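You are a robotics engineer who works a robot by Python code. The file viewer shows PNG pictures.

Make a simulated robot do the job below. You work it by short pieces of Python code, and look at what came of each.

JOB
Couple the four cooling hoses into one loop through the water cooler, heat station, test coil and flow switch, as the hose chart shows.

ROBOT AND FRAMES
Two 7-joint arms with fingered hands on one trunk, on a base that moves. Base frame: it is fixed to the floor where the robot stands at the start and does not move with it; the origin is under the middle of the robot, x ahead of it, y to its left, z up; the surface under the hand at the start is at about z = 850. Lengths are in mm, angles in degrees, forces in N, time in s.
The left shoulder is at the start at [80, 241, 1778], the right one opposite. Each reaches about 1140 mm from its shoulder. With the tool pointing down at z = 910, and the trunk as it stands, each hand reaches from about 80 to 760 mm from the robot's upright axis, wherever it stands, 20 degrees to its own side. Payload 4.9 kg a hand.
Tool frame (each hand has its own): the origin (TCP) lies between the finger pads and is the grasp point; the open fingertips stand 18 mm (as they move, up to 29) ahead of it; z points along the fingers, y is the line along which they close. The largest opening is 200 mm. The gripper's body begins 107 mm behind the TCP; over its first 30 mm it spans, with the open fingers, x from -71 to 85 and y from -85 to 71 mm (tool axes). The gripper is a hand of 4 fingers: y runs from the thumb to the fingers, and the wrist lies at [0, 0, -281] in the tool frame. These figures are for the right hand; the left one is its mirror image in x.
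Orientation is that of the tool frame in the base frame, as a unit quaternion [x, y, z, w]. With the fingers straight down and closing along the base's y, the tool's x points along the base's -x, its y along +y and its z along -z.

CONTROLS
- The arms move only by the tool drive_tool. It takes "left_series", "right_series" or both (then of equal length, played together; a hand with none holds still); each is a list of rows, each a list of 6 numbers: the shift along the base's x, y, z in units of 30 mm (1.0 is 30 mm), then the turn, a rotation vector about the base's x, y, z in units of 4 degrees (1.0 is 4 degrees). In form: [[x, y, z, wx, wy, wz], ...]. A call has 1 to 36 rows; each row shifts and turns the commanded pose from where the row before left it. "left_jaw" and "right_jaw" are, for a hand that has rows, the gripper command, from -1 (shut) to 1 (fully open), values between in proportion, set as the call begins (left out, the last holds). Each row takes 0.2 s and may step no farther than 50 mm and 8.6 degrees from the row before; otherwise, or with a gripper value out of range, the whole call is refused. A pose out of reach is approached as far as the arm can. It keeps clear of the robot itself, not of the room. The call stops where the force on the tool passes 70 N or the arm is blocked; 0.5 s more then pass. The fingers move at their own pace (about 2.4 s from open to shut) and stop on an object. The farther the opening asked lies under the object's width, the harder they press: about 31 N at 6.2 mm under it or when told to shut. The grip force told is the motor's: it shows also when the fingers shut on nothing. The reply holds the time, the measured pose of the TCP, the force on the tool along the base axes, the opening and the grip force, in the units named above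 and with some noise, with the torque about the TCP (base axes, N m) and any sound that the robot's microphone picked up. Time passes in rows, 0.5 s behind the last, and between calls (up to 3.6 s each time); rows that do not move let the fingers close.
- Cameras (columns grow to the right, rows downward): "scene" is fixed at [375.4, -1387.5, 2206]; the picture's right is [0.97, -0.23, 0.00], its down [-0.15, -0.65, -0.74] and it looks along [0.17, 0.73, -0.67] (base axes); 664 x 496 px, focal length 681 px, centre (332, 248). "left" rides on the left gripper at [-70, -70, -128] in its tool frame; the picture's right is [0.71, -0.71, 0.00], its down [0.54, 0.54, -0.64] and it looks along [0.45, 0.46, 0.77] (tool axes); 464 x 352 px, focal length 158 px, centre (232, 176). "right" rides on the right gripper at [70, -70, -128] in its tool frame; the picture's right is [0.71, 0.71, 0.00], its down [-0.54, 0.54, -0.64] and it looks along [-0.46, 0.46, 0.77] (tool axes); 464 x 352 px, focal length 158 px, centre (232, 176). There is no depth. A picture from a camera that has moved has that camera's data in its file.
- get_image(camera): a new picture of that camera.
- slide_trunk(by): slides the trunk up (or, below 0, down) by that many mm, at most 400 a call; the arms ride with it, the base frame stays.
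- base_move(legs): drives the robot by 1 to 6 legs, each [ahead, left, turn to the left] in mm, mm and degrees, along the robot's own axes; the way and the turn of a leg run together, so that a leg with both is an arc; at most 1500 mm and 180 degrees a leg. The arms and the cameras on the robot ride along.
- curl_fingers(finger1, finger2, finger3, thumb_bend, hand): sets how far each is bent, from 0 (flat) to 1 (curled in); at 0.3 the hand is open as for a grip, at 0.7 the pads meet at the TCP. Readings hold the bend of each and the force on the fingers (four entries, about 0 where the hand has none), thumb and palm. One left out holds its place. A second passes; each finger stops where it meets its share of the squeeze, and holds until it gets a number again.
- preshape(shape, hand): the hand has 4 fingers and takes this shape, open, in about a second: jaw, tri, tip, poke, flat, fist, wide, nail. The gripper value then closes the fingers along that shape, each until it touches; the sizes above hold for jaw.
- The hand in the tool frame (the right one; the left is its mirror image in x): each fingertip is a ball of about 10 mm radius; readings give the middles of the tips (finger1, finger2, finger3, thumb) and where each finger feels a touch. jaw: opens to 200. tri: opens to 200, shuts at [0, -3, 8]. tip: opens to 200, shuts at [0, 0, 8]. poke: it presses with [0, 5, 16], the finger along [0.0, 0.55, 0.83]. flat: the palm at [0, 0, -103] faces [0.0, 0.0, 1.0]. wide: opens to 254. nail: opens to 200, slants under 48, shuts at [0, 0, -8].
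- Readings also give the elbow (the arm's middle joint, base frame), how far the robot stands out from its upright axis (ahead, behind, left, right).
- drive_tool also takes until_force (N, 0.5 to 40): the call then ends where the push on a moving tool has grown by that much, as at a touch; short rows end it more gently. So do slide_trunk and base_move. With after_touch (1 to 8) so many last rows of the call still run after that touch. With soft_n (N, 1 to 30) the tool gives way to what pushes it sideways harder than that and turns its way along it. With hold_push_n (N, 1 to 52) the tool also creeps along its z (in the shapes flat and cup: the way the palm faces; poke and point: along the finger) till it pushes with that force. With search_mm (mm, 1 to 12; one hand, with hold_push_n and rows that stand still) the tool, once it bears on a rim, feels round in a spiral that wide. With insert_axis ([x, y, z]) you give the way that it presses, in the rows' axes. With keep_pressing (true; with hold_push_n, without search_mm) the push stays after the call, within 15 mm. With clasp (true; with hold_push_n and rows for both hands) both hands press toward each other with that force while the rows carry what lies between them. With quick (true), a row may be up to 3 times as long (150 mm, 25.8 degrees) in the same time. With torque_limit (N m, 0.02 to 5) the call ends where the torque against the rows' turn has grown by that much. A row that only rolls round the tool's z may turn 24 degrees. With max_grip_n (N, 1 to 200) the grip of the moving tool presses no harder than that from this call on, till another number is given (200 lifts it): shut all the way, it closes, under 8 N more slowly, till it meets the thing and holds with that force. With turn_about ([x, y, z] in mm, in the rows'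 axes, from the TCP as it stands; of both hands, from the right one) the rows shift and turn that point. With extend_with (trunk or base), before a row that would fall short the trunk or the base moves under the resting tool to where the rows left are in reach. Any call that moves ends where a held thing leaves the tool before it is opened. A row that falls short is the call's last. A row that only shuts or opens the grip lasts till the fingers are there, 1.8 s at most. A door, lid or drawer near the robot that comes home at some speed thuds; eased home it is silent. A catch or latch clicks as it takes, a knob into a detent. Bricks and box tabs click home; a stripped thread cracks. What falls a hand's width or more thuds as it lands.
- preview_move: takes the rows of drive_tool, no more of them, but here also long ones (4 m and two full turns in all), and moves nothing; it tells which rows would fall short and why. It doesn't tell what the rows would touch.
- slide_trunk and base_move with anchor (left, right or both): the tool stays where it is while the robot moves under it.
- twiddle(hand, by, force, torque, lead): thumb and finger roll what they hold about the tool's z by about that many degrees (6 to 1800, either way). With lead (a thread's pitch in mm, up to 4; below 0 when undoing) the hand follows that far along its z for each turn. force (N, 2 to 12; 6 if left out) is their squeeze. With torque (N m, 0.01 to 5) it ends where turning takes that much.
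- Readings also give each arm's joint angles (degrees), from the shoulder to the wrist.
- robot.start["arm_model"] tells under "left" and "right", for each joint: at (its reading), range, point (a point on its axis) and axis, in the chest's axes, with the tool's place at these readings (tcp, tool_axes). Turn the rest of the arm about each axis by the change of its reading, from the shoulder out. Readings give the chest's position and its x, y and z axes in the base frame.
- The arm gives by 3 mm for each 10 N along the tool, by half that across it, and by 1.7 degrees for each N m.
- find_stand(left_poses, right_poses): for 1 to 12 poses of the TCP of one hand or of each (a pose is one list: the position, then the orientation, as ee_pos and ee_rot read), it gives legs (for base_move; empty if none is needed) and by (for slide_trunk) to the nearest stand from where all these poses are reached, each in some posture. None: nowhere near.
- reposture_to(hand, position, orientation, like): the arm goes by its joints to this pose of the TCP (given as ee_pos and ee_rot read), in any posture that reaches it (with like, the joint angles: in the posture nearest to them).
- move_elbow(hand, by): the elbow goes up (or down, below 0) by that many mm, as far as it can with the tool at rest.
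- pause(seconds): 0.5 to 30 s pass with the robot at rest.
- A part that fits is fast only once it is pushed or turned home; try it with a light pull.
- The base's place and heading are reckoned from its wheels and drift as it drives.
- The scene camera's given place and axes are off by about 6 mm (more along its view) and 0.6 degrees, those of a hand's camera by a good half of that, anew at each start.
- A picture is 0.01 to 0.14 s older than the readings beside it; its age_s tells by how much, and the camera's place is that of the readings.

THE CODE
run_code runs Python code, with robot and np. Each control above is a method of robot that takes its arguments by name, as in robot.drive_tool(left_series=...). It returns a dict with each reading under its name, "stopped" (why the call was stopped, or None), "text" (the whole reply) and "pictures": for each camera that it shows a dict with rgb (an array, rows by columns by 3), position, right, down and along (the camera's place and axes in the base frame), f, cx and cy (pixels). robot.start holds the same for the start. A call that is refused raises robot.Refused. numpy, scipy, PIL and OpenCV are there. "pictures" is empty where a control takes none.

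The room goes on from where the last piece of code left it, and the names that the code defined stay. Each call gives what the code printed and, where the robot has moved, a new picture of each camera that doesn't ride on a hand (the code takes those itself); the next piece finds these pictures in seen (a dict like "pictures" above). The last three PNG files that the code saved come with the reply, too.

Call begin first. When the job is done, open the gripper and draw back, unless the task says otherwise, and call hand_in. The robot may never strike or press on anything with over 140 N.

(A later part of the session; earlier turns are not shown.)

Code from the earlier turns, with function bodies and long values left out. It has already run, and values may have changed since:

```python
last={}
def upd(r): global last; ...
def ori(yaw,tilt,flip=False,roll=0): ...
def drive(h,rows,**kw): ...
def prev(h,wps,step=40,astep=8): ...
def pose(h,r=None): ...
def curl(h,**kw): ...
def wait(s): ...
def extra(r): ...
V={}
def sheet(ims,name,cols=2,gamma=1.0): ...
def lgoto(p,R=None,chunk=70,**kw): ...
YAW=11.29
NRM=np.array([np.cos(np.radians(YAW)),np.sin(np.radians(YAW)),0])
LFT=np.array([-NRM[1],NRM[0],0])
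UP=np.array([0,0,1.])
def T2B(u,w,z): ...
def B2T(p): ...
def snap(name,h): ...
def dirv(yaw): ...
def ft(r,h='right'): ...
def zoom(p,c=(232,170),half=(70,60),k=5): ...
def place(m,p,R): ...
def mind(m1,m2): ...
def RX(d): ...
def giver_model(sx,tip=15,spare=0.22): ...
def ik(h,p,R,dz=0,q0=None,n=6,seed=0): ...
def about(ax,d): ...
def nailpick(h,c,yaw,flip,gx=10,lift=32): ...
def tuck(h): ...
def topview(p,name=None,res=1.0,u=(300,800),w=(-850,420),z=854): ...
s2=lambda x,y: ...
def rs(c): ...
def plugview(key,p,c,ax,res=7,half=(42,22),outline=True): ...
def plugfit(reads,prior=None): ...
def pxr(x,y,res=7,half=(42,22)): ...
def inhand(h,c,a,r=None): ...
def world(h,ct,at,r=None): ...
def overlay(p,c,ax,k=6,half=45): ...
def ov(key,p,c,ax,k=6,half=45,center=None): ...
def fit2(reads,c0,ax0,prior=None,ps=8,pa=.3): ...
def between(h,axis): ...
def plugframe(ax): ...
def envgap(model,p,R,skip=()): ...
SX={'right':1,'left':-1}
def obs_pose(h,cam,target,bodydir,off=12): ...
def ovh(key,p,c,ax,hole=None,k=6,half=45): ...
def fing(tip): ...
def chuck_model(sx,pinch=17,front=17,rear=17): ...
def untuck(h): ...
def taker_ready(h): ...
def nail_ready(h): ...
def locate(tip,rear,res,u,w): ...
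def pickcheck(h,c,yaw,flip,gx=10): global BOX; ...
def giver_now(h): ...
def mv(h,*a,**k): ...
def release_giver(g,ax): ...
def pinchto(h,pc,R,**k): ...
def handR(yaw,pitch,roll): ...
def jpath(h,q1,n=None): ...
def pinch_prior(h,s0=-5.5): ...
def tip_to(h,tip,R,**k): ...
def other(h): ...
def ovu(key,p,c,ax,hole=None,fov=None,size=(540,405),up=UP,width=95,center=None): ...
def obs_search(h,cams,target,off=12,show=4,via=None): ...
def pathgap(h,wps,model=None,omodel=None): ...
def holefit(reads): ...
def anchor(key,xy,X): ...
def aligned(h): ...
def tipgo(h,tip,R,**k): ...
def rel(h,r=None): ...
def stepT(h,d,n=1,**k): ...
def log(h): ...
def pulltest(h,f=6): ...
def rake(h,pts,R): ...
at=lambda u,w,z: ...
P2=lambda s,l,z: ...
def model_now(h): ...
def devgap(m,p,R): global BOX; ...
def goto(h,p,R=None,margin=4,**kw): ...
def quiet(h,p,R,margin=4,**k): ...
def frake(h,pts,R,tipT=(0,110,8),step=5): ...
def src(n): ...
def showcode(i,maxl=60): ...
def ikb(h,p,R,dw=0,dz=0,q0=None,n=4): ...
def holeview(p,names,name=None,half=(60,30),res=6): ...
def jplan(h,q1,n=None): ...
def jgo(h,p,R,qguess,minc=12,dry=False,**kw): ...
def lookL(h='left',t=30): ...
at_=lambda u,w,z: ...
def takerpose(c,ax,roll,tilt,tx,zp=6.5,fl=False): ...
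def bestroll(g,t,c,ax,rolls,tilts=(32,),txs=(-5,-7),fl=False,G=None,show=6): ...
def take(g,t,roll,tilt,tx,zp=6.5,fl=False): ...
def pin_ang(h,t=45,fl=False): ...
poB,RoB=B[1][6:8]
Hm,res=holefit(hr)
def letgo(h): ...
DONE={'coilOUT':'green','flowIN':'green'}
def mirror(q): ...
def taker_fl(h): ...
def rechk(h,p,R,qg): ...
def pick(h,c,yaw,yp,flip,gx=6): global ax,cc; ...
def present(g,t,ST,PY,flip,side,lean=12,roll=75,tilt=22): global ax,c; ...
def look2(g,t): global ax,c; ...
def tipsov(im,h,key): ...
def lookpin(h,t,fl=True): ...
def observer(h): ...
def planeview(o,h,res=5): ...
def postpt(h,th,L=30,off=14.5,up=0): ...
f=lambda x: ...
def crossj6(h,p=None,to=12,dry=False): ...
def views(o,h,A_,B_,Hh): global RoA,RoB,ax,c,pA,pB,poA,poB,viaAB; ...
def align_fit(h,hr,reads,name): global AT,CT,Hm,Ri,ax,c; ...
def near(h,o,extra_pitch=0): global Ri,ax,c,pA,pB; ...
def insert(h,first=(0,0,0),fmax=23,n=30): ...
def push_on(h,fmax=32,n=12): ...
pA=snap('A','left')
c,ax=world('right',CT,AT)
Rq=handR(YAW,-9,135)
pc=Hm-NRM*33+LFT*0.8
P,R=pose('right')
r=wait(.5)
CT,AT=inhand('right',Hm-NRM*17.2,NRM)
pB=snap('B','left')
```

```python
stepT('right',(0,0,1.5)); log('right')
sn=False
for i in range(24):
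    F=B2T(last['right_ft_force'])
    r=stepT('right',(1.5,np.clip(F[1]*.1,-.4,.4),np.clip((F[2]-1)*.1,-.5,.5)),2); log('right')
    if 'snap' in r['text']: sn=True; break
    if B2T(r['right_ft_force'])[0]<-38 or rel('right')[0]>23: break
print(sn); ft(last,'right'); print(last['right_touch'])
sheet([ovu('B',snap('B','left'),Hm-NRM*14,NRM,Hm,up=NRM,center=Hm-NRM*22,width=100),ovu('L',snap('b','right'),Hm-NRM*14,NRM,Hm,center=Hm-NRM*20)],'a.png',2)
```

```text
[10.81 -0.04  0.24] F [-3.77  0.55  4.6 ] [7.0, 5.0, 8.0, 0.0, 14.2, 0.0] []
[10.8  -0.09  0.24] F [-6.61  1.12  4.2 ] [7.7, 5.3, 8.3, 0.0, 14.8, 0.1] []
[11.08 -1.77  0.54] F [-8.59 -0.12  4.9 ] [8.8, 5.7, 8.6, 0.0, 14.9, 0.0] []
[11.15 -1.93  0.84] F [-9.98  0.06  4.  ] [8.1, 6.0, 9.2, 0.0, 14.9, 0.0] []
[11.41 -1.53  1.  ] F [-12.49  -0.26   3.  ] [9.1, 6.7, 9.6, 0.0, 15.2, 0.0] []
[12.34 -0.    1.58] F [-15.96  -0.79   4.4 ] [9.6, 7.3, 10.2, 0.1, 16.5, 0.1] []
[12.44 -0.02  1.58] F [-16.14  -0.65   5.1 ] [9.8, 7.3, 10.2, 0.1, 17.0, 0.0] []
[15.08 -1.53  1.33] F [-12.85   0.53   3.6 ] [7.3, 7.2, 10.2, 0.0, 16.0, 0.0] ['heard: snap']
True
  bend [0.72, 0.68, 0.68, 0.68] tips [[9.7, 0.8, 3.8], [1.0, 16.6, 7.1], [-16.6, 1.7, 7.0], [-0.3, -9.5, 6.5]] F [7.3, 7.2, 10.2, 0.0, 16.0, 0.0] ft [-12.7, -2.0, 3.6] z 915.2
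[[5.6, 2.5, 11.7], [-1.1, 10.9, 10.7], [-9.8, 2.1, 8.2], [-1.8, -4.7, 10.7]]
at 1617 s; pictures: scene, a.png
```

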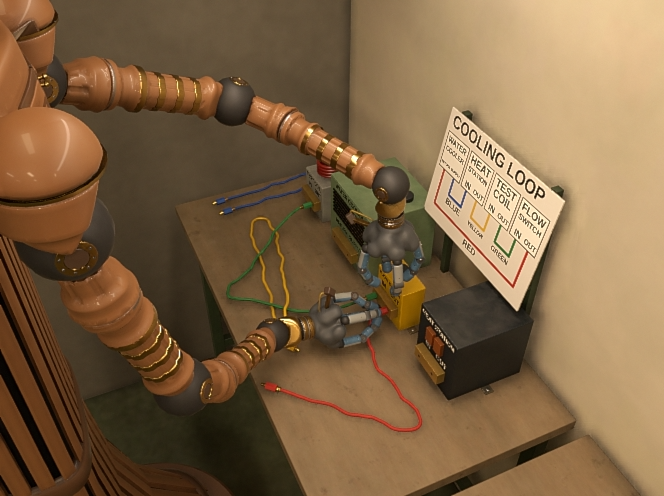

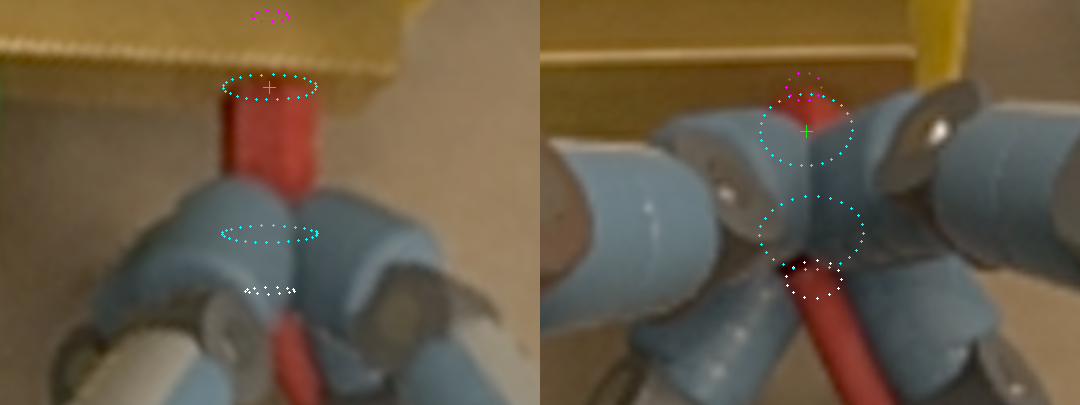

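```python
print('pull',pulltest('right'))
im1=ovu('B',snap('B','left'),Hm-NRM*14,NRM,Hm,up=NRM,center=Hm-NRM*22,width=100)
letgo('right'); wait(.5)
im2=ovu('B',snap('B','left'),Hm-NRM*14,NRM,Hm,up=NRM,center=Hm-NRM*22,width=100)
sheet([im1,im2,zoom(snap('b','right'),(232,150),(135,101),2)],'a.png',2)
```

```text
[14.98 -1.51  1.53] F [-9.98  0.06  2.1 ] [6.4, 6.9, 9.9, 0.0, 14.9, 0.0] []
[14.84 -1.82  1.68] F [-6.16  0.82  3.8 ] [5.6, 5.9, 9.2, 0.1, 13.7, 0.0] []
[16.2  -0.63  2.18] F [-3.33  2.2   2.2 ] [4.5, 5.4, 8.9, 0.0, 11.6, 0.1] []
[16.09 -0.65  2.18] F [-0.53  0.41  2.2 ] [4.4, 5.3, 8.8, 0.0, 11.0, 0.0] []
[16.06 -0.8   2.18] F [-1.55  1.94  2.7 ] [4.5, 4.8, 8.6, 0.0, 11.8, 0.0] []
[15.93 -0.9   2.  ] F [0.57 1.31 2.6 ] [4.3, 4.2, 8.4, 0.1, 11.6, 0.0] []
[15.37 -1.18  3.08] F [3.14 1.92 1.4 ] [3.9, 3.9, 8.0, 0.0, 10.3, 0.0] []
[14.55 -1.25  1.35] F [6.12 1.53 1.2 ] [4.4, 3.6, 8.0, 0.0, 10.2, 0.1] []
pull True
[14.53 -1.24  1.5 ] F [3.24 1.9  0.5 ] [6.8, 3.8, 8.6, 0.0, 12.4, 0.0] []
[13.47 -2.58  0.84] F [-0.02 -0.61  1.2 ] [0.0, 0.0, 0.1, 0.0, 0.0, 0.1] []
[ 0.86 -2.48  1.32] F [ 2.92 -0.18  2.  ] [0.1, 0.0, 0.0, 0.1, 0.0, 0.0] []
[-1.12 -1.1   1.74] F [1.53 1.02 3.  ] [0.0, 0.0, 0.1, 0.1, 0.0, 0.0] []
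[-23.07  -2.22   4.44] F [ 1.28 -0.76  0.3 ] [0.1, 0.0, 0.0, 0.0, 0.0, 0.1] []
None
[-33.84  -1.47  59.18] F [-0.59  0.12 -1.3 ] [0.0, 0.1, 0.1, 0.0, 0.1, 0.1] []
None
at 1631 s; pictures: scene, a.png
```

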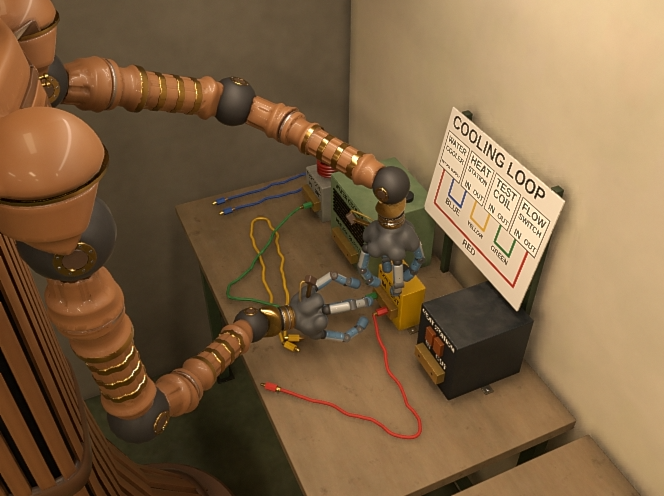

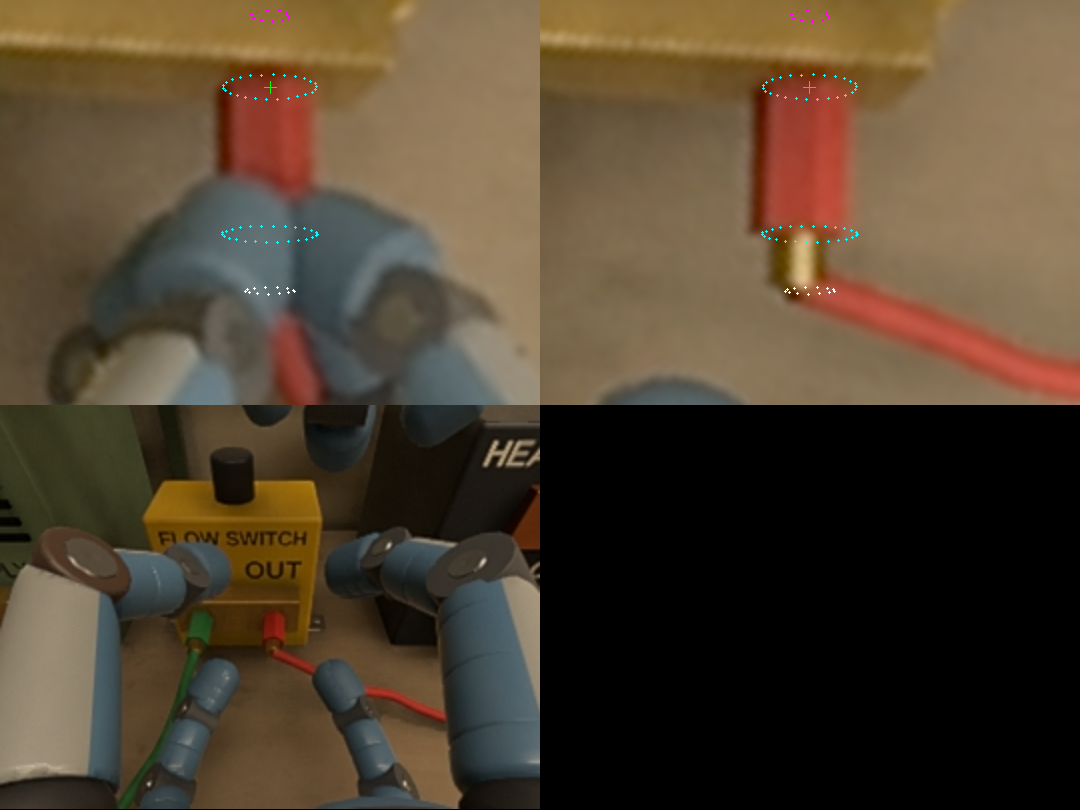

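```python
DONE['flowOUT']='red'
lgoto(poB+UP*30+LFT*60-NRM*80,RoB); lgoto(T2B(560,-150,1090),ori(YAW+125,0,True))
r=goto('right',T2B(590,-560,1010),handR(YAW-10,-15,100)); print(r['right_joint angles'])
taker_fl('right')
print(last['left_joint angles'],B2T(last['left_elbow']))
ST=T2B(570,-420,935)
for dz in (0,60):
    print(dz,'pick',ik('left',T2B(385,-435,855),ori(YAW+125,0,True),dz=dz,q0=last['left_joint angles'])[0][:4],ik('left',T2B(385,-435,940),ori(YAW+125,0,True),dz=dz,q0=last['left_joint angles'])[0][:3])
    for py in (65,75):
        pp,RR=takerpose(ST,dirv(YAW+py),-76,22,-8,fl=True)
        print('  ',py,ik('right',pp,RR,dz=dz,q0=last['right_joint angles'])[0][:4],ik('left',ST,about(dirv(YAW+py),12)*ori(YAW+py,0,True),dz=dz,q0=last['left_joint angles'])[0][:3])
```

```text
goto err [0.42 2.92 1.29] 0.3 ["left joints allow a turn about the tool's z of: [140.0, -240.0]", 'stops so far: 2, the hardest at 89 N']
[9.4, -21.0, -23.0, 100.6, 100.3, 22.9, -3.5]
  bend [0.63, 0.53, 0.63, 0.42] tips [[27.2, 0.2, 7.4], [0.5, 52.7, 7.2], [-27.2, -0.7, 7.6], [0.3, -79.9, 8.0]] F [0.1, 0.0, 0.0, 0.0, 0.0, 0.0] ft [0.8, 0.4, 0.4] z 1008.7
[64.1, 47.5, -92.5, 110.6, 48.7, -102.0, 78.9] [ 238.95  108.93 1317.4 ]
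0 pick (0.0, 31.0, array([  44.,   28., -112.,   95.,   26.,  -84.,  104.]), array([ 220.,  -63., 1215.])) (0.0, 28.0, array([  36.,   42., -114.,  106.,   38.,  -87.,  118.]))
   65 (0.0, 50.0, array([ 13., -16., -39.,  82.,  71.,  31.,  23.]), array([ -37., -602., 1179.])) (0.0, 34.0, array([ 15.,  56., -99.,  69.,  67., -81.,  36.]))
   75 (0.0, 49.0, array([  2., -17., -26.,  85.,  62.,  18.,  31.]), array([ -47., -626., 1179.])) (0.0, 35.0, array([ 16.,  55., -98.,  70.,  68., -80.,  45.]))
60 pick (0.0, 35.0, array([  48.,   18., -108.,   85.,   18.,  -80.,   94.]), array([ 169., -100., 1250.])) (0.0, 30.0, array([  42.,   32., -113.,   98.,   29.,  -85.,  108.]))
   65 (0.0, 55.0, array([ 15., -11., -45.,  69.,  63.,  36.,  36.]), array([   2., -606., 1233.])) (0.0, 36.0, array([ 11.,  49., -92.,  59.,  60., -79.,  30.]))
   75 (0.0, 55.0, array([ -7., -11., -21.,  72.,  54.,  26.,  45.]), array([  -6., -640., 1231.])) (0.0, 36.0, array([ 12.,  48., -91.,  59.,  61., -79.,  38.]))
at 1650 s; pictures: scene
```

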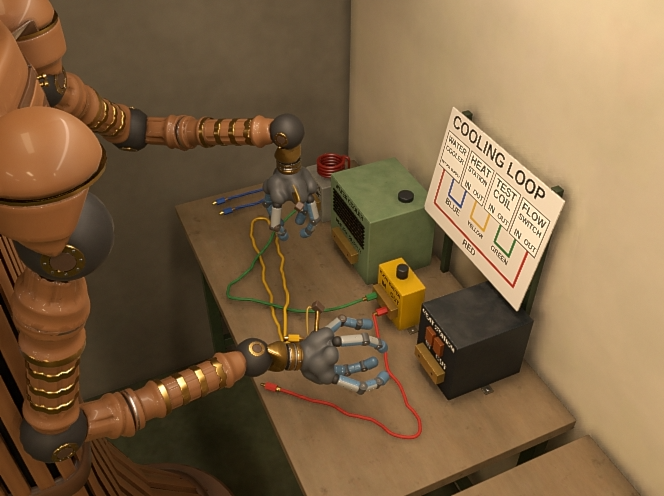

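```python
r=goto('right',T2B(600,-770,990),handR(YAW-12,-15,95)); print(r['right_joint angles'],B2T(r['right_elbow']))
r=upd(robot.slide_trunk(by=60)); print(r['stopped'],r['chest position'])
Rp=ori(YAW+125,0,True)
r=lgoto(T2B(470,-300,1050),Rp); nail_ready('left')
r=lgoto(T2B(365,-420,940),Rp); wait(.5); print(r['left_joint angles'],B2T(r['left_elbow']))
b=snap('t','left'); topview(b,'a.png',3,u=(320,560),w=(-600,-280),z=857.4)
```

```text
[-5.3, -19.9, 11.0, 98.2, 125.4, 6.5, -25.3] [ -63.78 -664.78 1182.1 ]
None [56.5, -401.0, 1676.0]
  bend [0.0, 0.7, 0.0, 0.59] f2 [-0.3, 25.5, -7.4] th [0.0, -24.5, -8.1] F [0.0, 0.1, 0.1, 0.0, 0.0, 0.0] w 29.5 ft [0.3, 0.4, 0.8] z 1050.8
[55.3, 24.6, -118.6, 101.8, 21.4, -89.4, 100.9] [ 176.21  -50.07 1264.8 ]
at 1669 s; pictures: scene, a.png
```

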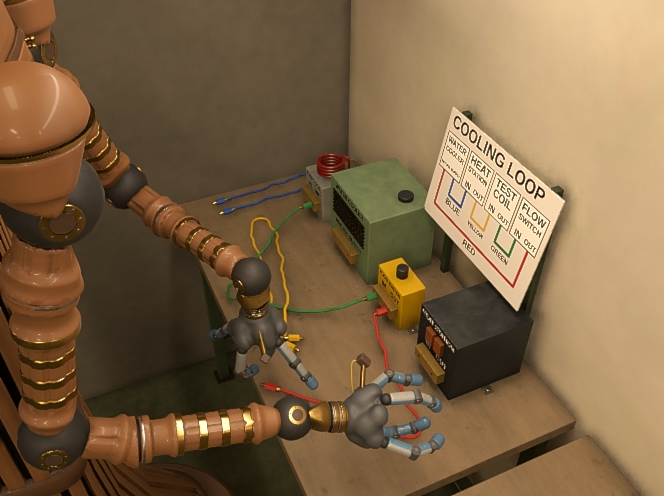

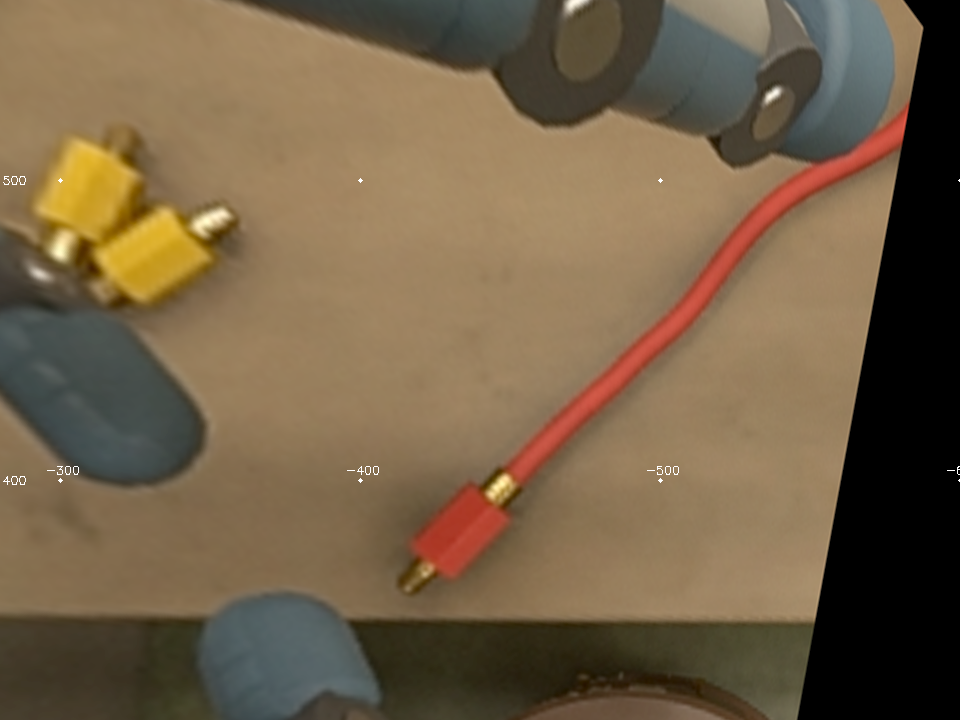

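```python
c,yaw=locate((405,590),(510,478),3,(320,560),(-600,-280))
print(pathgap('left',[(c+UP*55,ori(yaw+10,0,True)),(c,ori(yaw+10,0,True))],model_now('left'),place(model_now('right'),*pose('right'))))
ok=pick('left',c,yaw,yaw+10,True,gx=6.5)
```

```text
plug [ 383.28 -433.7   857.4 ] yaw 148.1 len 51.2
((3.8, 8, 11), 138.3)
gap (220.9, 11, 6) (0.0, 35.0, array([  53.,   18., -112.,   86.,   17.,  -80.,  115.]), array([ 158.,  -97., 1249.]))
touch [456.3, -347.1, 851.8] [ 455.25 -346.84  857.4 ] [0.0, 0.0, 0.0, 0.0, 0.1, 0.1]
  bend [0.11, 0.73, 0.16, 0.61] tips [[-137.6, -0.1, -6.6], [0.2, 16.4, -8.6], [129.0, -0.1, 1.8], [0.0, -17.8, -8.6]] F [3.1, 3.3, 0.0, 0.1, 3.4, 0.0] ft [0.7, -0.3, 2.7] z 850.9
  bend [0.15, 0.73, 0.17, 0.61] tips [[-131.2, 0.0, -0.8], [0.2, 16.4, -8.6], [126.9, -0.2, 0.8], [0.0, -17.8, -8.6]] F [0.0, 3.4, 0.1, 0.0, 3.3, 0.0] ft [0.3, 0.4, -0.4] z 882.6
17.5 5.2
True
  bend [0.19, 0.73, 0.19, 0.62] tips [[-123.4, 0.5, 4.0], [0.2, 16.4, -8.6], [124.6, -0.1, 3.5], [0.7, -16.8, -8.6]] F [0.0, 6.6, 0.1, 0.0, 6.5, 0.0] ft [0.3, 0.3, -0.5] z 882.3
[None, [0.8, 10.0, -6.1], None, [-1.1, -8.3, -5.6]]
at 1681 s; pictures: scene, a.png
```

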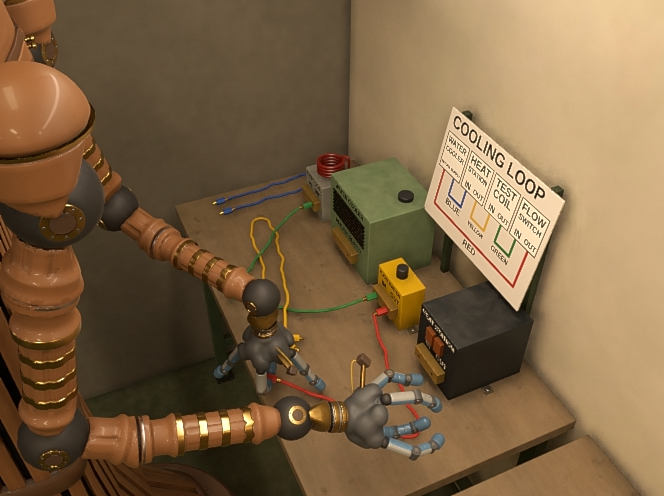

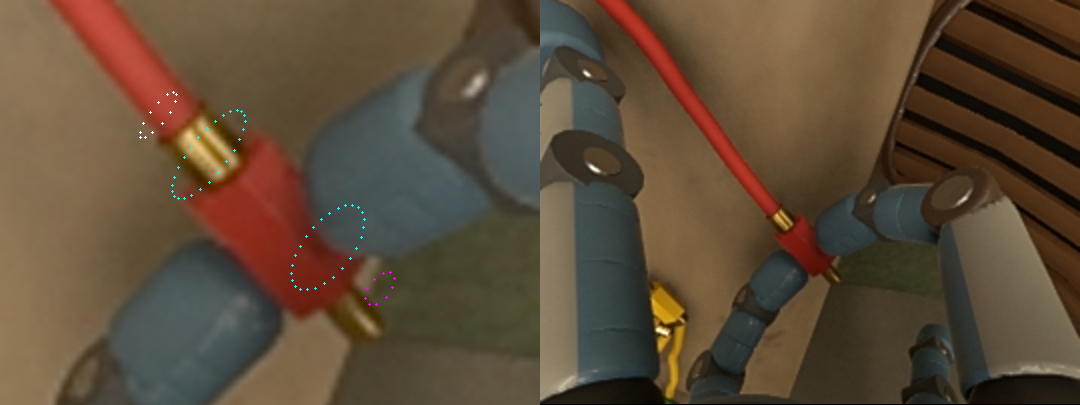

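```python
CT,AT=np.array([-4,0,-4.]),np.array([0.99,0.13,0]); AT/=np.linalg.norm(AT)
def present(g,t,ST,PY,flip,side,lean=12,roll=75,tilt=22,via=(),gvia=()):
    global c,ax
    Rg=about(dirv(PY),-lean*side)*ori(PY,0,flip); pg=ST-Rg.apply(CT); W=list(gvia)+[(pg,Rg)]
    gp=pathgap(g,W,model_now(g),place(model_now(t),*pose(t))); pv=prev(g,W); print(gp,pv[:120])
    if gp[1]<10 or not pv.startswith('every'): return False
    for w_ in gvia: goto(g,*w_,step=10,astep=3)
    r=goto(g,pg,Rg,step=10,astep=3,fine=True); ft(r,g); print(r.get(g+'_touch'),r[g+'_joint angles'])
    return approach(g,t,side,roll,tilt,via)
def approach(g,t,side,roll=75,tilt=22,via=()):
    global c,ax
    c,ax=world(g,CT,AT); a=np.r_[ax[:2],0]; a/=np.linalg.norm(a)
    pp,RR=takerpose(c,a,roll*side,tilt,-7,fl=True); W=[(pp-RR.apply([0,0,d])+T2B(*o),RR) for d,o in via]+[(pp-RR.apply([0,0,62]),RR)]
    gp=pathgap(t,W,chuck_model(SX[t],27,52,79),giver_now(g)); pv=prev(t,W); print(gp,pv[:120])
    if gp[1]<6 or not pv.startswith('every'): return False
    for w_ in W[:-1]: mv(t,*w_)
    r=mv(t,*W[-1],step=15,fine=True); print(r[t+'_joint angles']); ft(wait(.5),g)
    look2(g,t); return True
ST=T2B(570,-420,938); PY=YAW+74
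print(present('left','right',ST,PY,True,-1,via=[(170,(0,-200,10)),(150,(0,-20,0))],gvia=[(T2B(450,-400,925),ori(YAW+120,0,True))]))
```

```text
((21.4, 5, 11), 157.1) every row is in reach
left fingertips at the last pose, as now bent (base frame): [[629.0, -418.0, 931.0], [659.0, -297.
  bend [0.19, 0.73, 0.19, 0.62] tips [[-124.4, 0.2, 3.5], [0.4, 16.0, -8.5], [123.7, -0.2, 3.0], [-0.6, -15.1, -8.4]] F [0.1, 6.5, 0.0, 0.0, 6.6, 0.1] ft [0.1, 1.3, 0.1] z 935.9
[None, [-3.5, 8.2, -1.0], None, [-3.0, -7.9, -1.8]] [13.1, 44.3, -85.5, 61.0, 54.4, -82.1, 36.1]
((45.6, 3, 11), 6.6) every row is in reach
right fingertips at the last pose, as now bent (base frame): [[590.0, -317.0, 982.0], [592.0, -368
  goto err [1.28 3.3  0.24] 0.3 ["right joints allow a turn about the tool's z of: [140.0, -170.0]", 'stops so far: 2, the hardest at 89 N']
[-14.4, -16.5, -23.7, 79.4, 72.8, 39.3, 29.9]
  bend [0.19, 0.73, 0.19, 0.62] tips [[-124.4, 0.2, 3.5], [-0.6, 15.2, -9.3], [123.7, -0.2, 3.0], [0.0, -14.8, -8.2]] F [0.0, 7.5, 0.0, 0.0, 7.5, 0.0] ft [0.6, -0.3, 0.0] z 934.8
True
at 1697 s; pictures: scene, a.png
```

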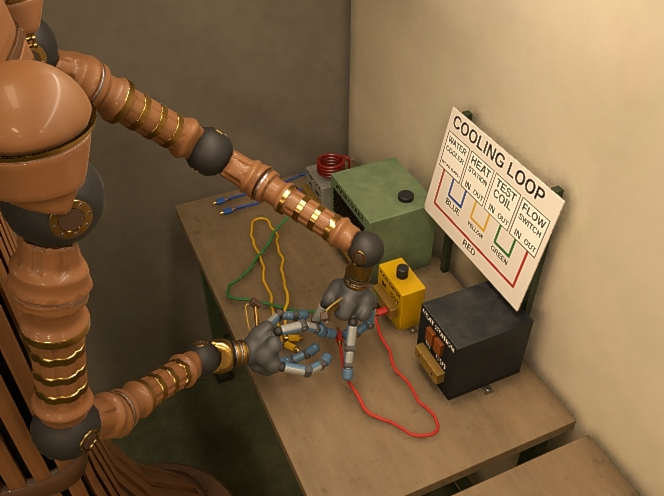

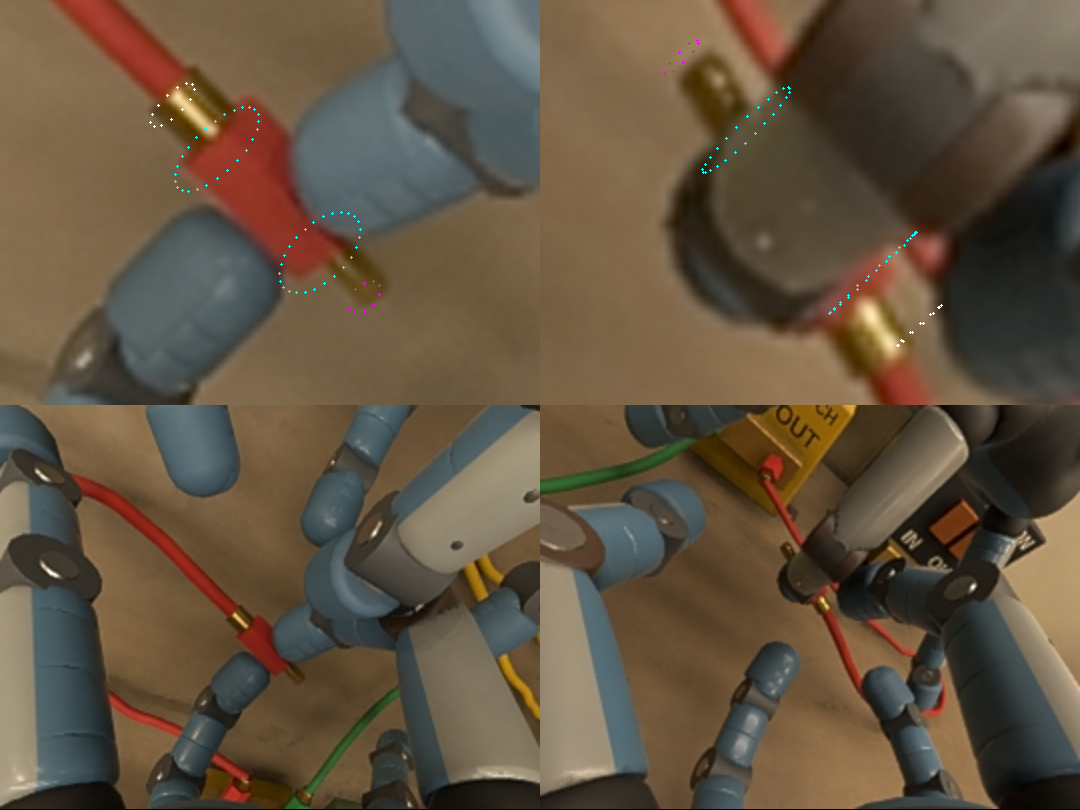

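```python
c,ax=fit2({'G':[(28,375,297),(-14,218,133),(-24.5,175,88)],'T':[(28,160,65),(-24.5,342,362),(-14,308,305)]},c,ax,between('left',1)); CT,AT=inhand('left',c,ax); print(CT,AT,B2T(c),B2T(ax))
res=bestroll('left','right',c,ax,(-65,-75,-85),(22,28,34),(-7,-8.5),True,show=8)
def postpt2(P,R,th,L=29,off=13.5):
    t=np.radians(th); return P+R.apply([0,-L*np.cos(t)-off*np.sin(t),7+L*np.sin(t)-off*np.cos(t)])
pp,RR=takerpose(c,ax,-76,26,-8,6.2,True); Mt=place(chuck_model(1,17,52,79),pp,RR)
Pg,Rg=pose('left'); near_t=np.array([0,-25,-8.]); mg=giver_model(-1,25,0)
for th,L,off in ((26,29,25),(26,29,13.5),(50,29,13.5),(70,29,13.5),(88,29,13.5)):
    pt=postpt2(pp,RR,th,L,off)-Rg.apply(near_t); print(th,mind(place(mg,pt,Rg),Mt),B2T(pt-Pg))
```

```text
fit [ 640.9  -299.7   935.48] [0.16 0.97 0.2 ] res [ 0.3 -0.1 -0.1 -1.3 -0.2 -1.7 -0.2  2.4  0.4  0.8  0.1  1.  -0.1 -0.  -0.4 -0.1  0.8 -0.5]
[-4.33 -0.4  -0.59] [ 0.98  0.04 -0.22] [ 569.83 -419.37  935.48] [0.35 0.92 0.2 ]
(1.3, 22, -75, -8.5, (1.3, 2, 2), (7.3, 2, 2), 21.9)
(1.2, 34, -75, -8.5, (1.2, 2, 2), (7.2, 2, 2), 18.8)
(1.2, 28, -75, -8.5, (1.2, 2, 2), (7.2, 2, 2), 20.4)
(0.9, 22, -85, -8.5, (0.9, 5, 2), (5.0, 5, 2), 10.7)
(0.8, 28, -85, -8.5, (0.8, 5, 2), (6.1, 5, 2), 7.9)
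(0.6, 34, -85, -8.5, (0.6, 5, 2), (6.2, 5, 2), 5.1)
(0.3, 28, -75, -7, (0.3, 2, 2), (6.5, 2, 2), 20.7)
(0.3, 22, -75, -7, (0.3, 2, 2), (6.4, 5, 2), 22.2)
26 (np.float64(13.5), 4, 10) [ 5.51 16.57 -2.46]
26 (np.float64(15.2), 5, 2) [16.13 13.09 -5.18]
50 (np.float64(14.8), 5, 2) [29.14 11.9  -7.67]
70 (np.float64(12.3), 5, 2) [ 38.66   6.98 -10.61]
88 (np.float64(7.3), 5, 2) [ 45.16   0.   -13.64]
at 1697 s; pictures: none, as the robot has not moved
```

```python
ok=take('left','right',-77,32,-8.5,6.2,True); print(ok)
c,ax=world('left',CT,AT)
sheet([ov('G',snap('g','left'),c,ax),tipsov(ov('T',snap('t','right'),c,ax),'right','T')],'a.png',2)
```

```text
axis at pinch plane [-1.86  0.    7.54] s -6.8 [0.0, 0.0, 0.0, 0.0, 0.0, 0.0] [0.0, 8.0, 0.0, 0.0, 7.8, 0.1] [-0.8, 0.3, 0.3]
 now [0.86 0.   5.37] -9.0
  bend [0.68, 0.53, 0.68, 0.42] tips [[14.9, -0.1, 8.3], [1.3, 51.6, 7.7], [-15.3, 0.2, 7.1], [0.3, -79.9, 8.0]] F [8.9, 0.0, 8.5, 0.0, 0.0, 0.1] ft [0.4, -0.4, -0.6] z 932.6
   giver [0.1, 8.2, 0.0, 0.0, 8.2, 0.0] [1.2, 0.5, -0.4] [[9.1, 0.0, 7.6], None, [-8.0, 0.3, 6.8], None]
True
at 1706 s; pictures: scene, a.png
```

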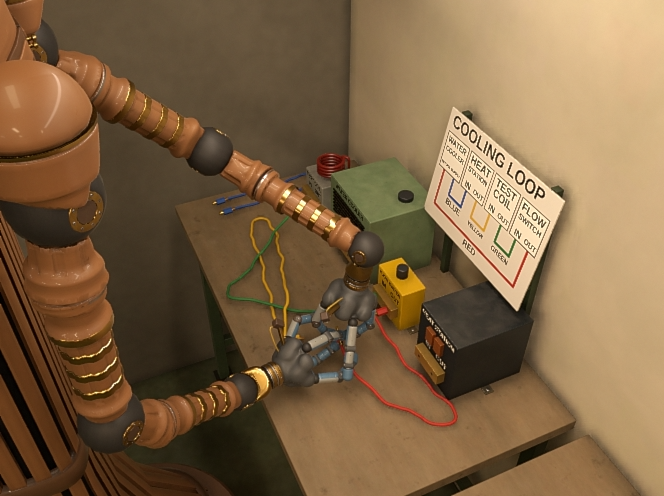

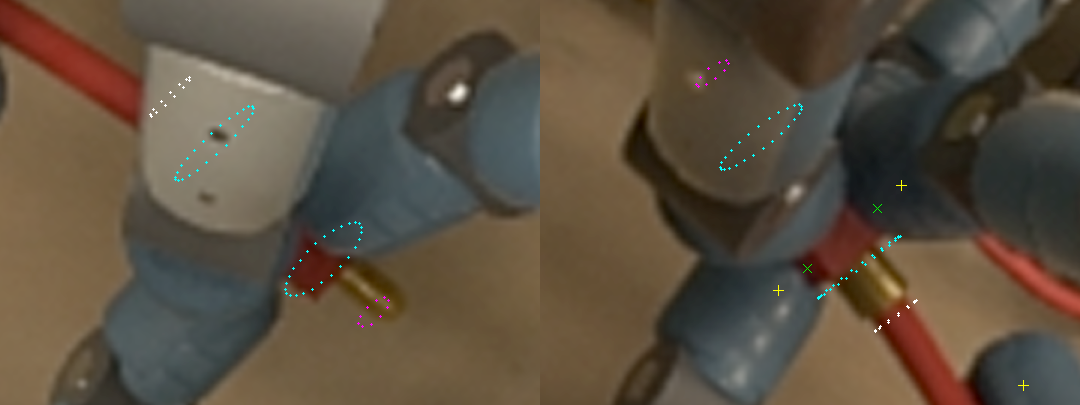

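```python
def neartip(g,t):
    Pg,Rg=pose(g); Pt,Rt=pose(t); T=[np.array(last[g+'_fingertips'][i]) for i in (1,3)]
    return min(T,key=lambda x:(Pg+Rg.apply(x)-Pt)@Rt.apply([0,0,1]))
def postgo(g,t,th,L=29,off=13.5,step=2,f=4):
    Rg=pose(g)[1]; pt=postpt2(*pose(t),th,L,off)-Rg.apply(neartip(g,t))
    d=mind(place(model_now(g),pt,Rg),place(model_now(t),*pose(t)))
    if d[0]<1: print('too near',d); return None
    r=quiet(g,pt,Rg,step=step,until_force=f); print(th,d[0],r[g+'_finger forces'],r[t+'_finger forces'],r.get(t+'_touch')); return r
r=drive('left',[[0]*6]*5,left_jaw=-0.70); ft(r,'left'); ft(r,'right')
postgo('left','right',32,29,24,step=3)
ims=lookpin('right',32); sheet([ims[0],planeview('left','right')],'a.png',2)
```

```text
bend [0.0, 0.7, 0.0, 0.59] tips [[-142.0, 0.3, -8.9], [0.0, 23.8, -8.2], [144.2, -0.3, -10.8], [0.2, -24.8, -7.5]] F [0.0, 0.0, 0.1, 0.0, 0.0, 0.0] ft [0.3, -0.6, -0.4] z 934.3
  bend [0.68, 0.53, 0.68, 0.42] tips [[14.7, 0.7, 8.4], [1.3, 51.6, 7.7], [-16.3, -1.1, 7.7], [0.3, -79.9, 8.0]] F [8.0, 0.0, 8.7, 0.0, 0.0, 0.0] ft [-0.4, 0.6, -0.9] z 932.4
32 10.4 [0.0, 0.1, 0.1, 0.0, 0.0, 0.0] [8.1, 0.0, 8.7, 0.1, 0.1, 0.0] [[8.7, 0.2, 8.3], None, [-7.6, -0.1, 6.7], None]
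at 1711 s; pictures: scene, a.png
```

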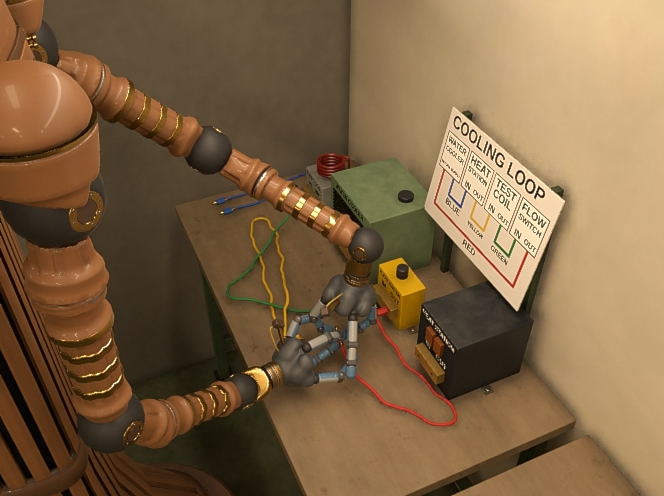

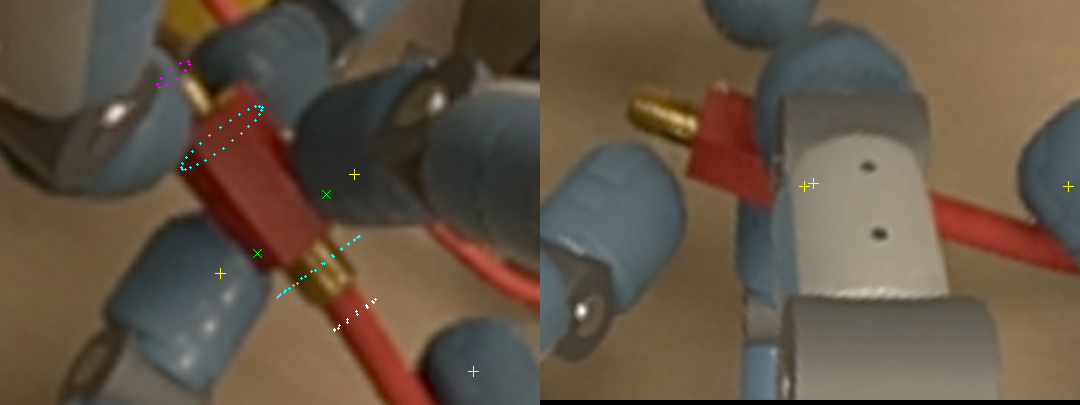

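```python
ims=[]
for th in (25,40,55,70,85):
    r=postgo('left','right',th,33,13.5)
    if r is None: break
    if th>30: ims.append(lookpin('right',th)[0])
    if (r['stopped'] and 'left the tool' not in r['stopped']) or min(r['right_finger forces'][0],r['right_finger forces'][2])<4: break
sheet(ims,'a.png',2); ft(last,'right')
```

```text
25 11.4 [0.0, 0.0, 0.1, 0.0, 0.7, 0.0] [7.8, 0.0, 8.5, 0.1, 0.0, 0.0] [[8.6, -0.4, 7.9], None, [-7.6, -0.4, 7.0], None]
40 11.4 [0.0, 0.0, 0.0, 0.0, 1.8, 0.0] [8.5, 0.0, 7.8, 0.1, 0.0, 0.1] [[8.2, 1.1, 7.6], None, [-8.2, 0.7, 7.0], None]
55 13.7 [0.1, 0.0, 0.0, 0.0, 1.8, 0.0] [8.9, 0.0, 7.9, 0.1, 0.0, 0.0] [[7.0, 1.8, 8.3], None, [-7.8, 0.0, 7.4], None]
70 14.9 [0.0, 0.0, 0.1, 0.0, 2.2, 0.0] [7.3, 0.1, 10.7, 0.0, 0.0, 0.0] [[8.4, 2.4, 7.8], None, [-9.2, -0.1, 7.2], None]
85 11.2 [0.0, 0.0, 0.0, 0.0, 3.1, 0.0] [10.3, 0.1, 8.3, 0.0, 0.0, 0.0] [[8.5, 3.0, 8.5], None, [-8.9, 0.0, 7.1], None]
  bend [0.69, 0.53, 0.68, 0.42] tips [[14.4, 4.9, 7.4], [0.0, 52.4, 8.4], [-15.4, -1.9, 7.9], [0.3, -79.9, 8.0]] F [10.3, 0.1, 8.3, 0.0, 0.0, 0.0] ft [0.7, -2.8, 0.9] z 933.1
at 1718 s; pictures: scene, a.png
```

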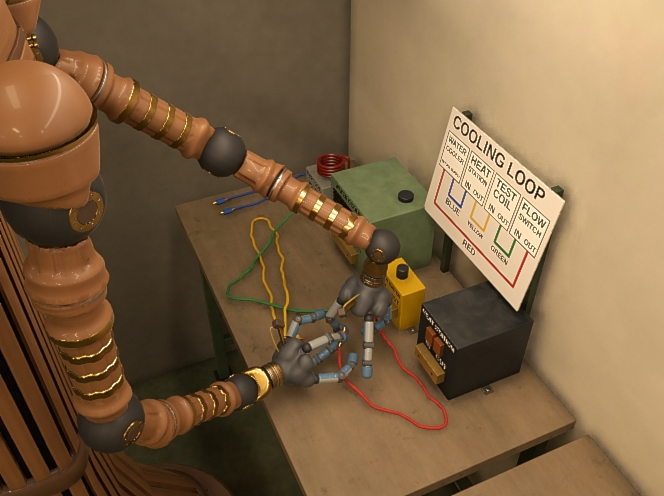

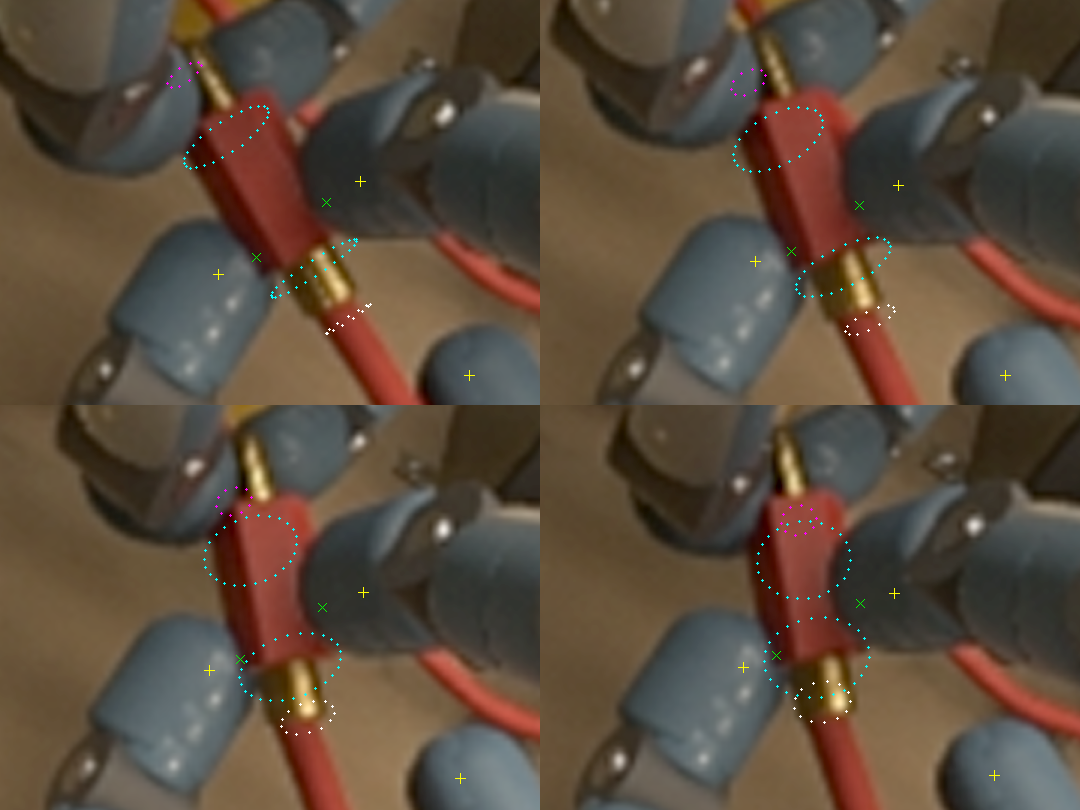

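```python
postgo('left','right',65,35,21); wait(.5); ft(last,'right'); print(last['right_touch'])
cc,aa=world('right',np.array([3,-4,16.]),np.array([0.3,-0.45,0.84]))
sheet([tipsov(ov('T',snap('t','right'),cc,aa),'right','T'),ov('G',snap('g','left'),cc,aa),zoom(V['t'],(232,150),(135,101),2),zoom(V['g'],(232,150),(135,101),2)],'a.png',2)
```

```text
65 8.3 [0.0, 0.0, 0.0, 0.0, 0.6, 0.0] [8.7, 0.0, 8.3, 0.0, 0.0, 0.0] [[7.5, 1.0, 7.7], None, [-9.4, -0.5, 6.2], None]
  bend [0.69, 0.53, 0.68, 0.42] tips [[14.0, 3.2, 6.6], [0.0, 52.4, 8.4], [-14.6, -3.3, 8.3], [0.3, -79.9, 8.0]] F [8.8, 0.0, 8.1, 0.0, 0.0, 0.0] ft [-0.4, -0.7, 1.0] z 931.1
[[7.6, 1.3, 8.8], None, [-8.5, -1.2, 6.9], None]
at 1721 s; pictures: scene, a.png
```

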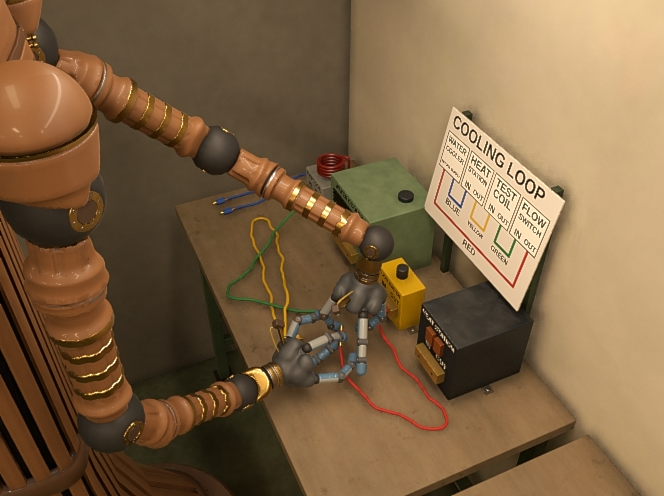

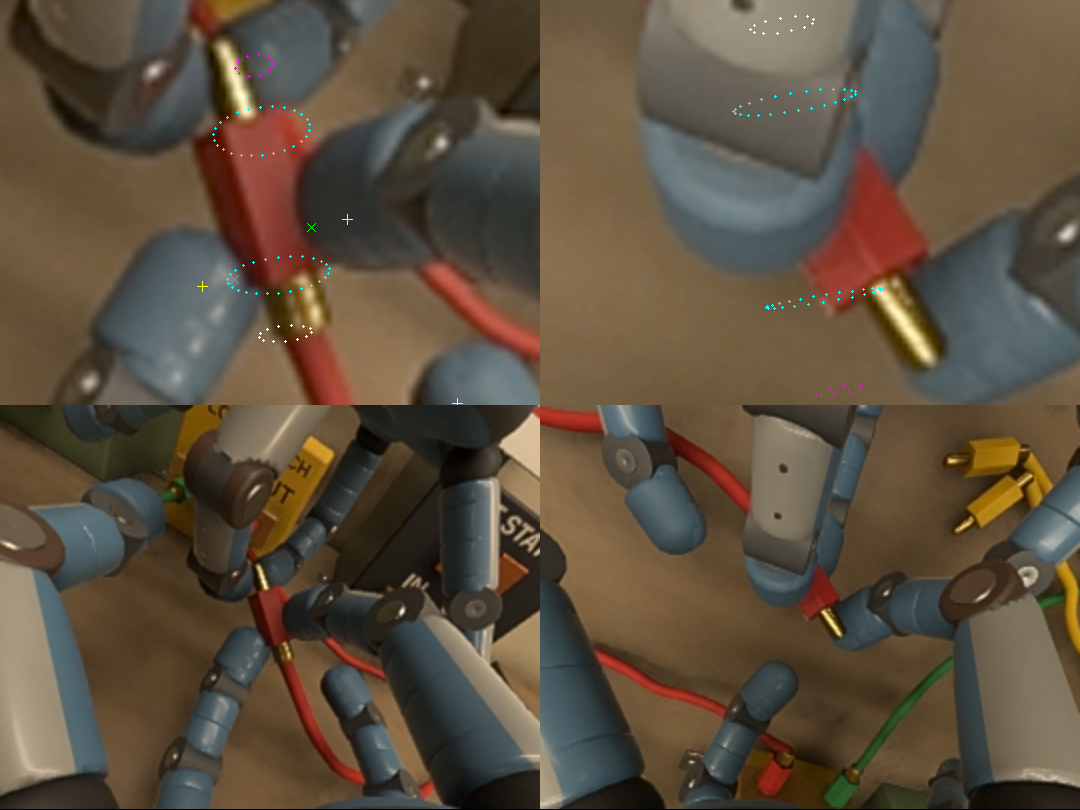

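```python
cc,aa=fit2({'T':[(28,222,42),(14,240,122),(-24.5,305,330)],'G':[(28,386,364),(14,340,283)]},cc,aa,pa=.6)
ct,at=inhand('right',cc,aa); print(ct,at,'pivot',np.degrees(np.arctan2(at[2],-at[1])),'out',np.degrees(np.arcsin(at[0])))
P,R=pose('right'); Pg,Rg=pose('left'); print('post in taker frame',R.inv().apply(Pg+Rg.apply(neartip('left','right'))-P),'tip',ct+28*at,'s at pinch',(np.array([0,0,7.5])-ct)@at)
topview(snap('s','scene'),'b.png',1.6,u=(330,780),w=(-850,-200))
```

```text
fit [ 644.5  -300.1   935.89] [0.31 0.81 0.49] res [-1.   0.7  1.2  0.6 -0.4 -0.5  0.1  0.2  0.2 -0.8 -0.4  0.1  0.3 -0.6  0.3]
[ 4.18 -6.46 13.66] [ 0.34 -0.75  0.57] pivot 37.574868460334685 out 19.77847846616018
post in taker frame [  1.58 -30.49  29.54] tip [ 13.66 -27.35  29.73] s at pinch -9.769579188714797
at 1721 s; pictures: b.png
```

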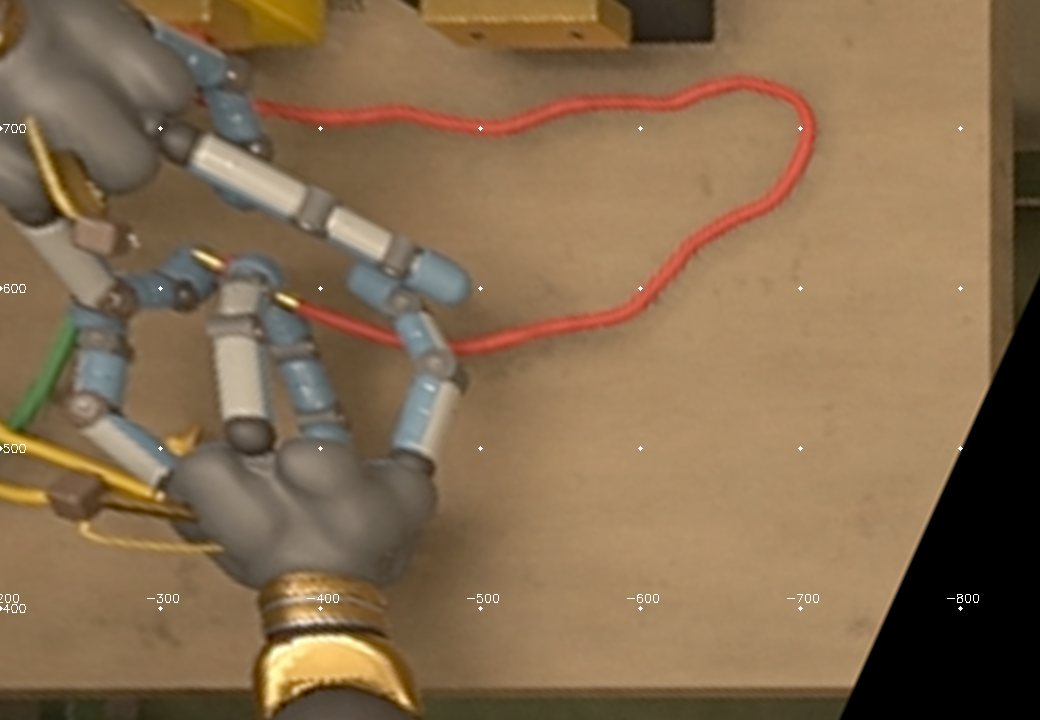

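```python
def postgo(g,t,th,L=29,off=13.5,step=2,f=4,x=0):
    Rg=pose(g)[1]; P,R=pose(t); pt=postpt2(P,R,th,L,off)+R.apply([x*SX[t],0,0])-Rg.apply(neartip(g,t))
    d=mind(place(model_now(g),pt,Rg),place(model_now(t),P,R))
    if d[0]<1: print('too near',d); return None
    r=quiet(g,pt,Rg,step=step,until_force=f); print(th,d[0],r[g+'_finger forces'],r[t+'_finger forces'],r.get(t+'_touch')); return r
def both(g,t,th,out=0,s0=-9.5):
    a=np.array([SX[t]*np.sin(np.radians(out)),-np.cos(np.radians(th))*np.cos(np.radians(out)),np.sin(np.radians(th))*np.cos(np.radians(out))])
    cc,aa=world(t,np.array([0,0,7.5])-s0*a,a)
    return [tipsov(ov('T',snap('t',t),cc,aa),t,'T'),ov('G',snap('g',g),cc,aa)]
postgo('left','right',30,33,19,step=3); postgo('left','right',28,32,18,step=3,x=13)
ims=both('left','right',38,18)
postgo('left','right',42,31,13.5,x=13); postgo('left','right',55,31,13.5,x=12)
ims+=both('left','right',55,15)
sheet(ims,'a.png',2); ft(last,'right')
```

```text
30 8.4 [0.1, 0.1, 0.0, 0.0, 0.0, 0.0] [8.7, 0.0, 9.0, 0.0, 0.1, 0.1] [[7.5, 0.2, 7.1], None, [-8.6, -1.1, 6.3], None]
28 14.3 [0.0, 0.0, 0.0, 0.0, 0.0, 0.1] [8.7, 0.0, 8.9, 0.0, 0.0, 0.0] [[8.1, 0.5, 8.4], None, [-9.3, -1.0, 7.2], None]
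42 10.9 [0.0, 0.0, 0.0, 0.0, 0.1, 0.0] [9.0, 0.1, 9.4, 0.0, 0.0, 0.0] [[7.7, 0.5, 8.4], None, [-9.4, -0.9, 6.4], None]
55 11.5 [0.0, 0.1, 0.0, 0.0, 2.6, 0.0] [8.4, 0.0, 9.2, 0.0, 0.1, 0.1] [[8.2, 0.4, 7.6], None, [-8.8, 0.0, 6.0], None]
  bend [0.68, 0.53, 0.68, 0.42] tips [[15.1, 2.0, 7.2], [0.0, 52.4, 8.4], [-15.0, 0.1, 8.5], [0.3, -79.9, 8.0]] F [8.4, 0.0, 9.2, 0.0, 0.1, 0.1] ft [3.4, -0.3, 0.1] z 933.6
at 1728 s; pictures: scene, a.png
```

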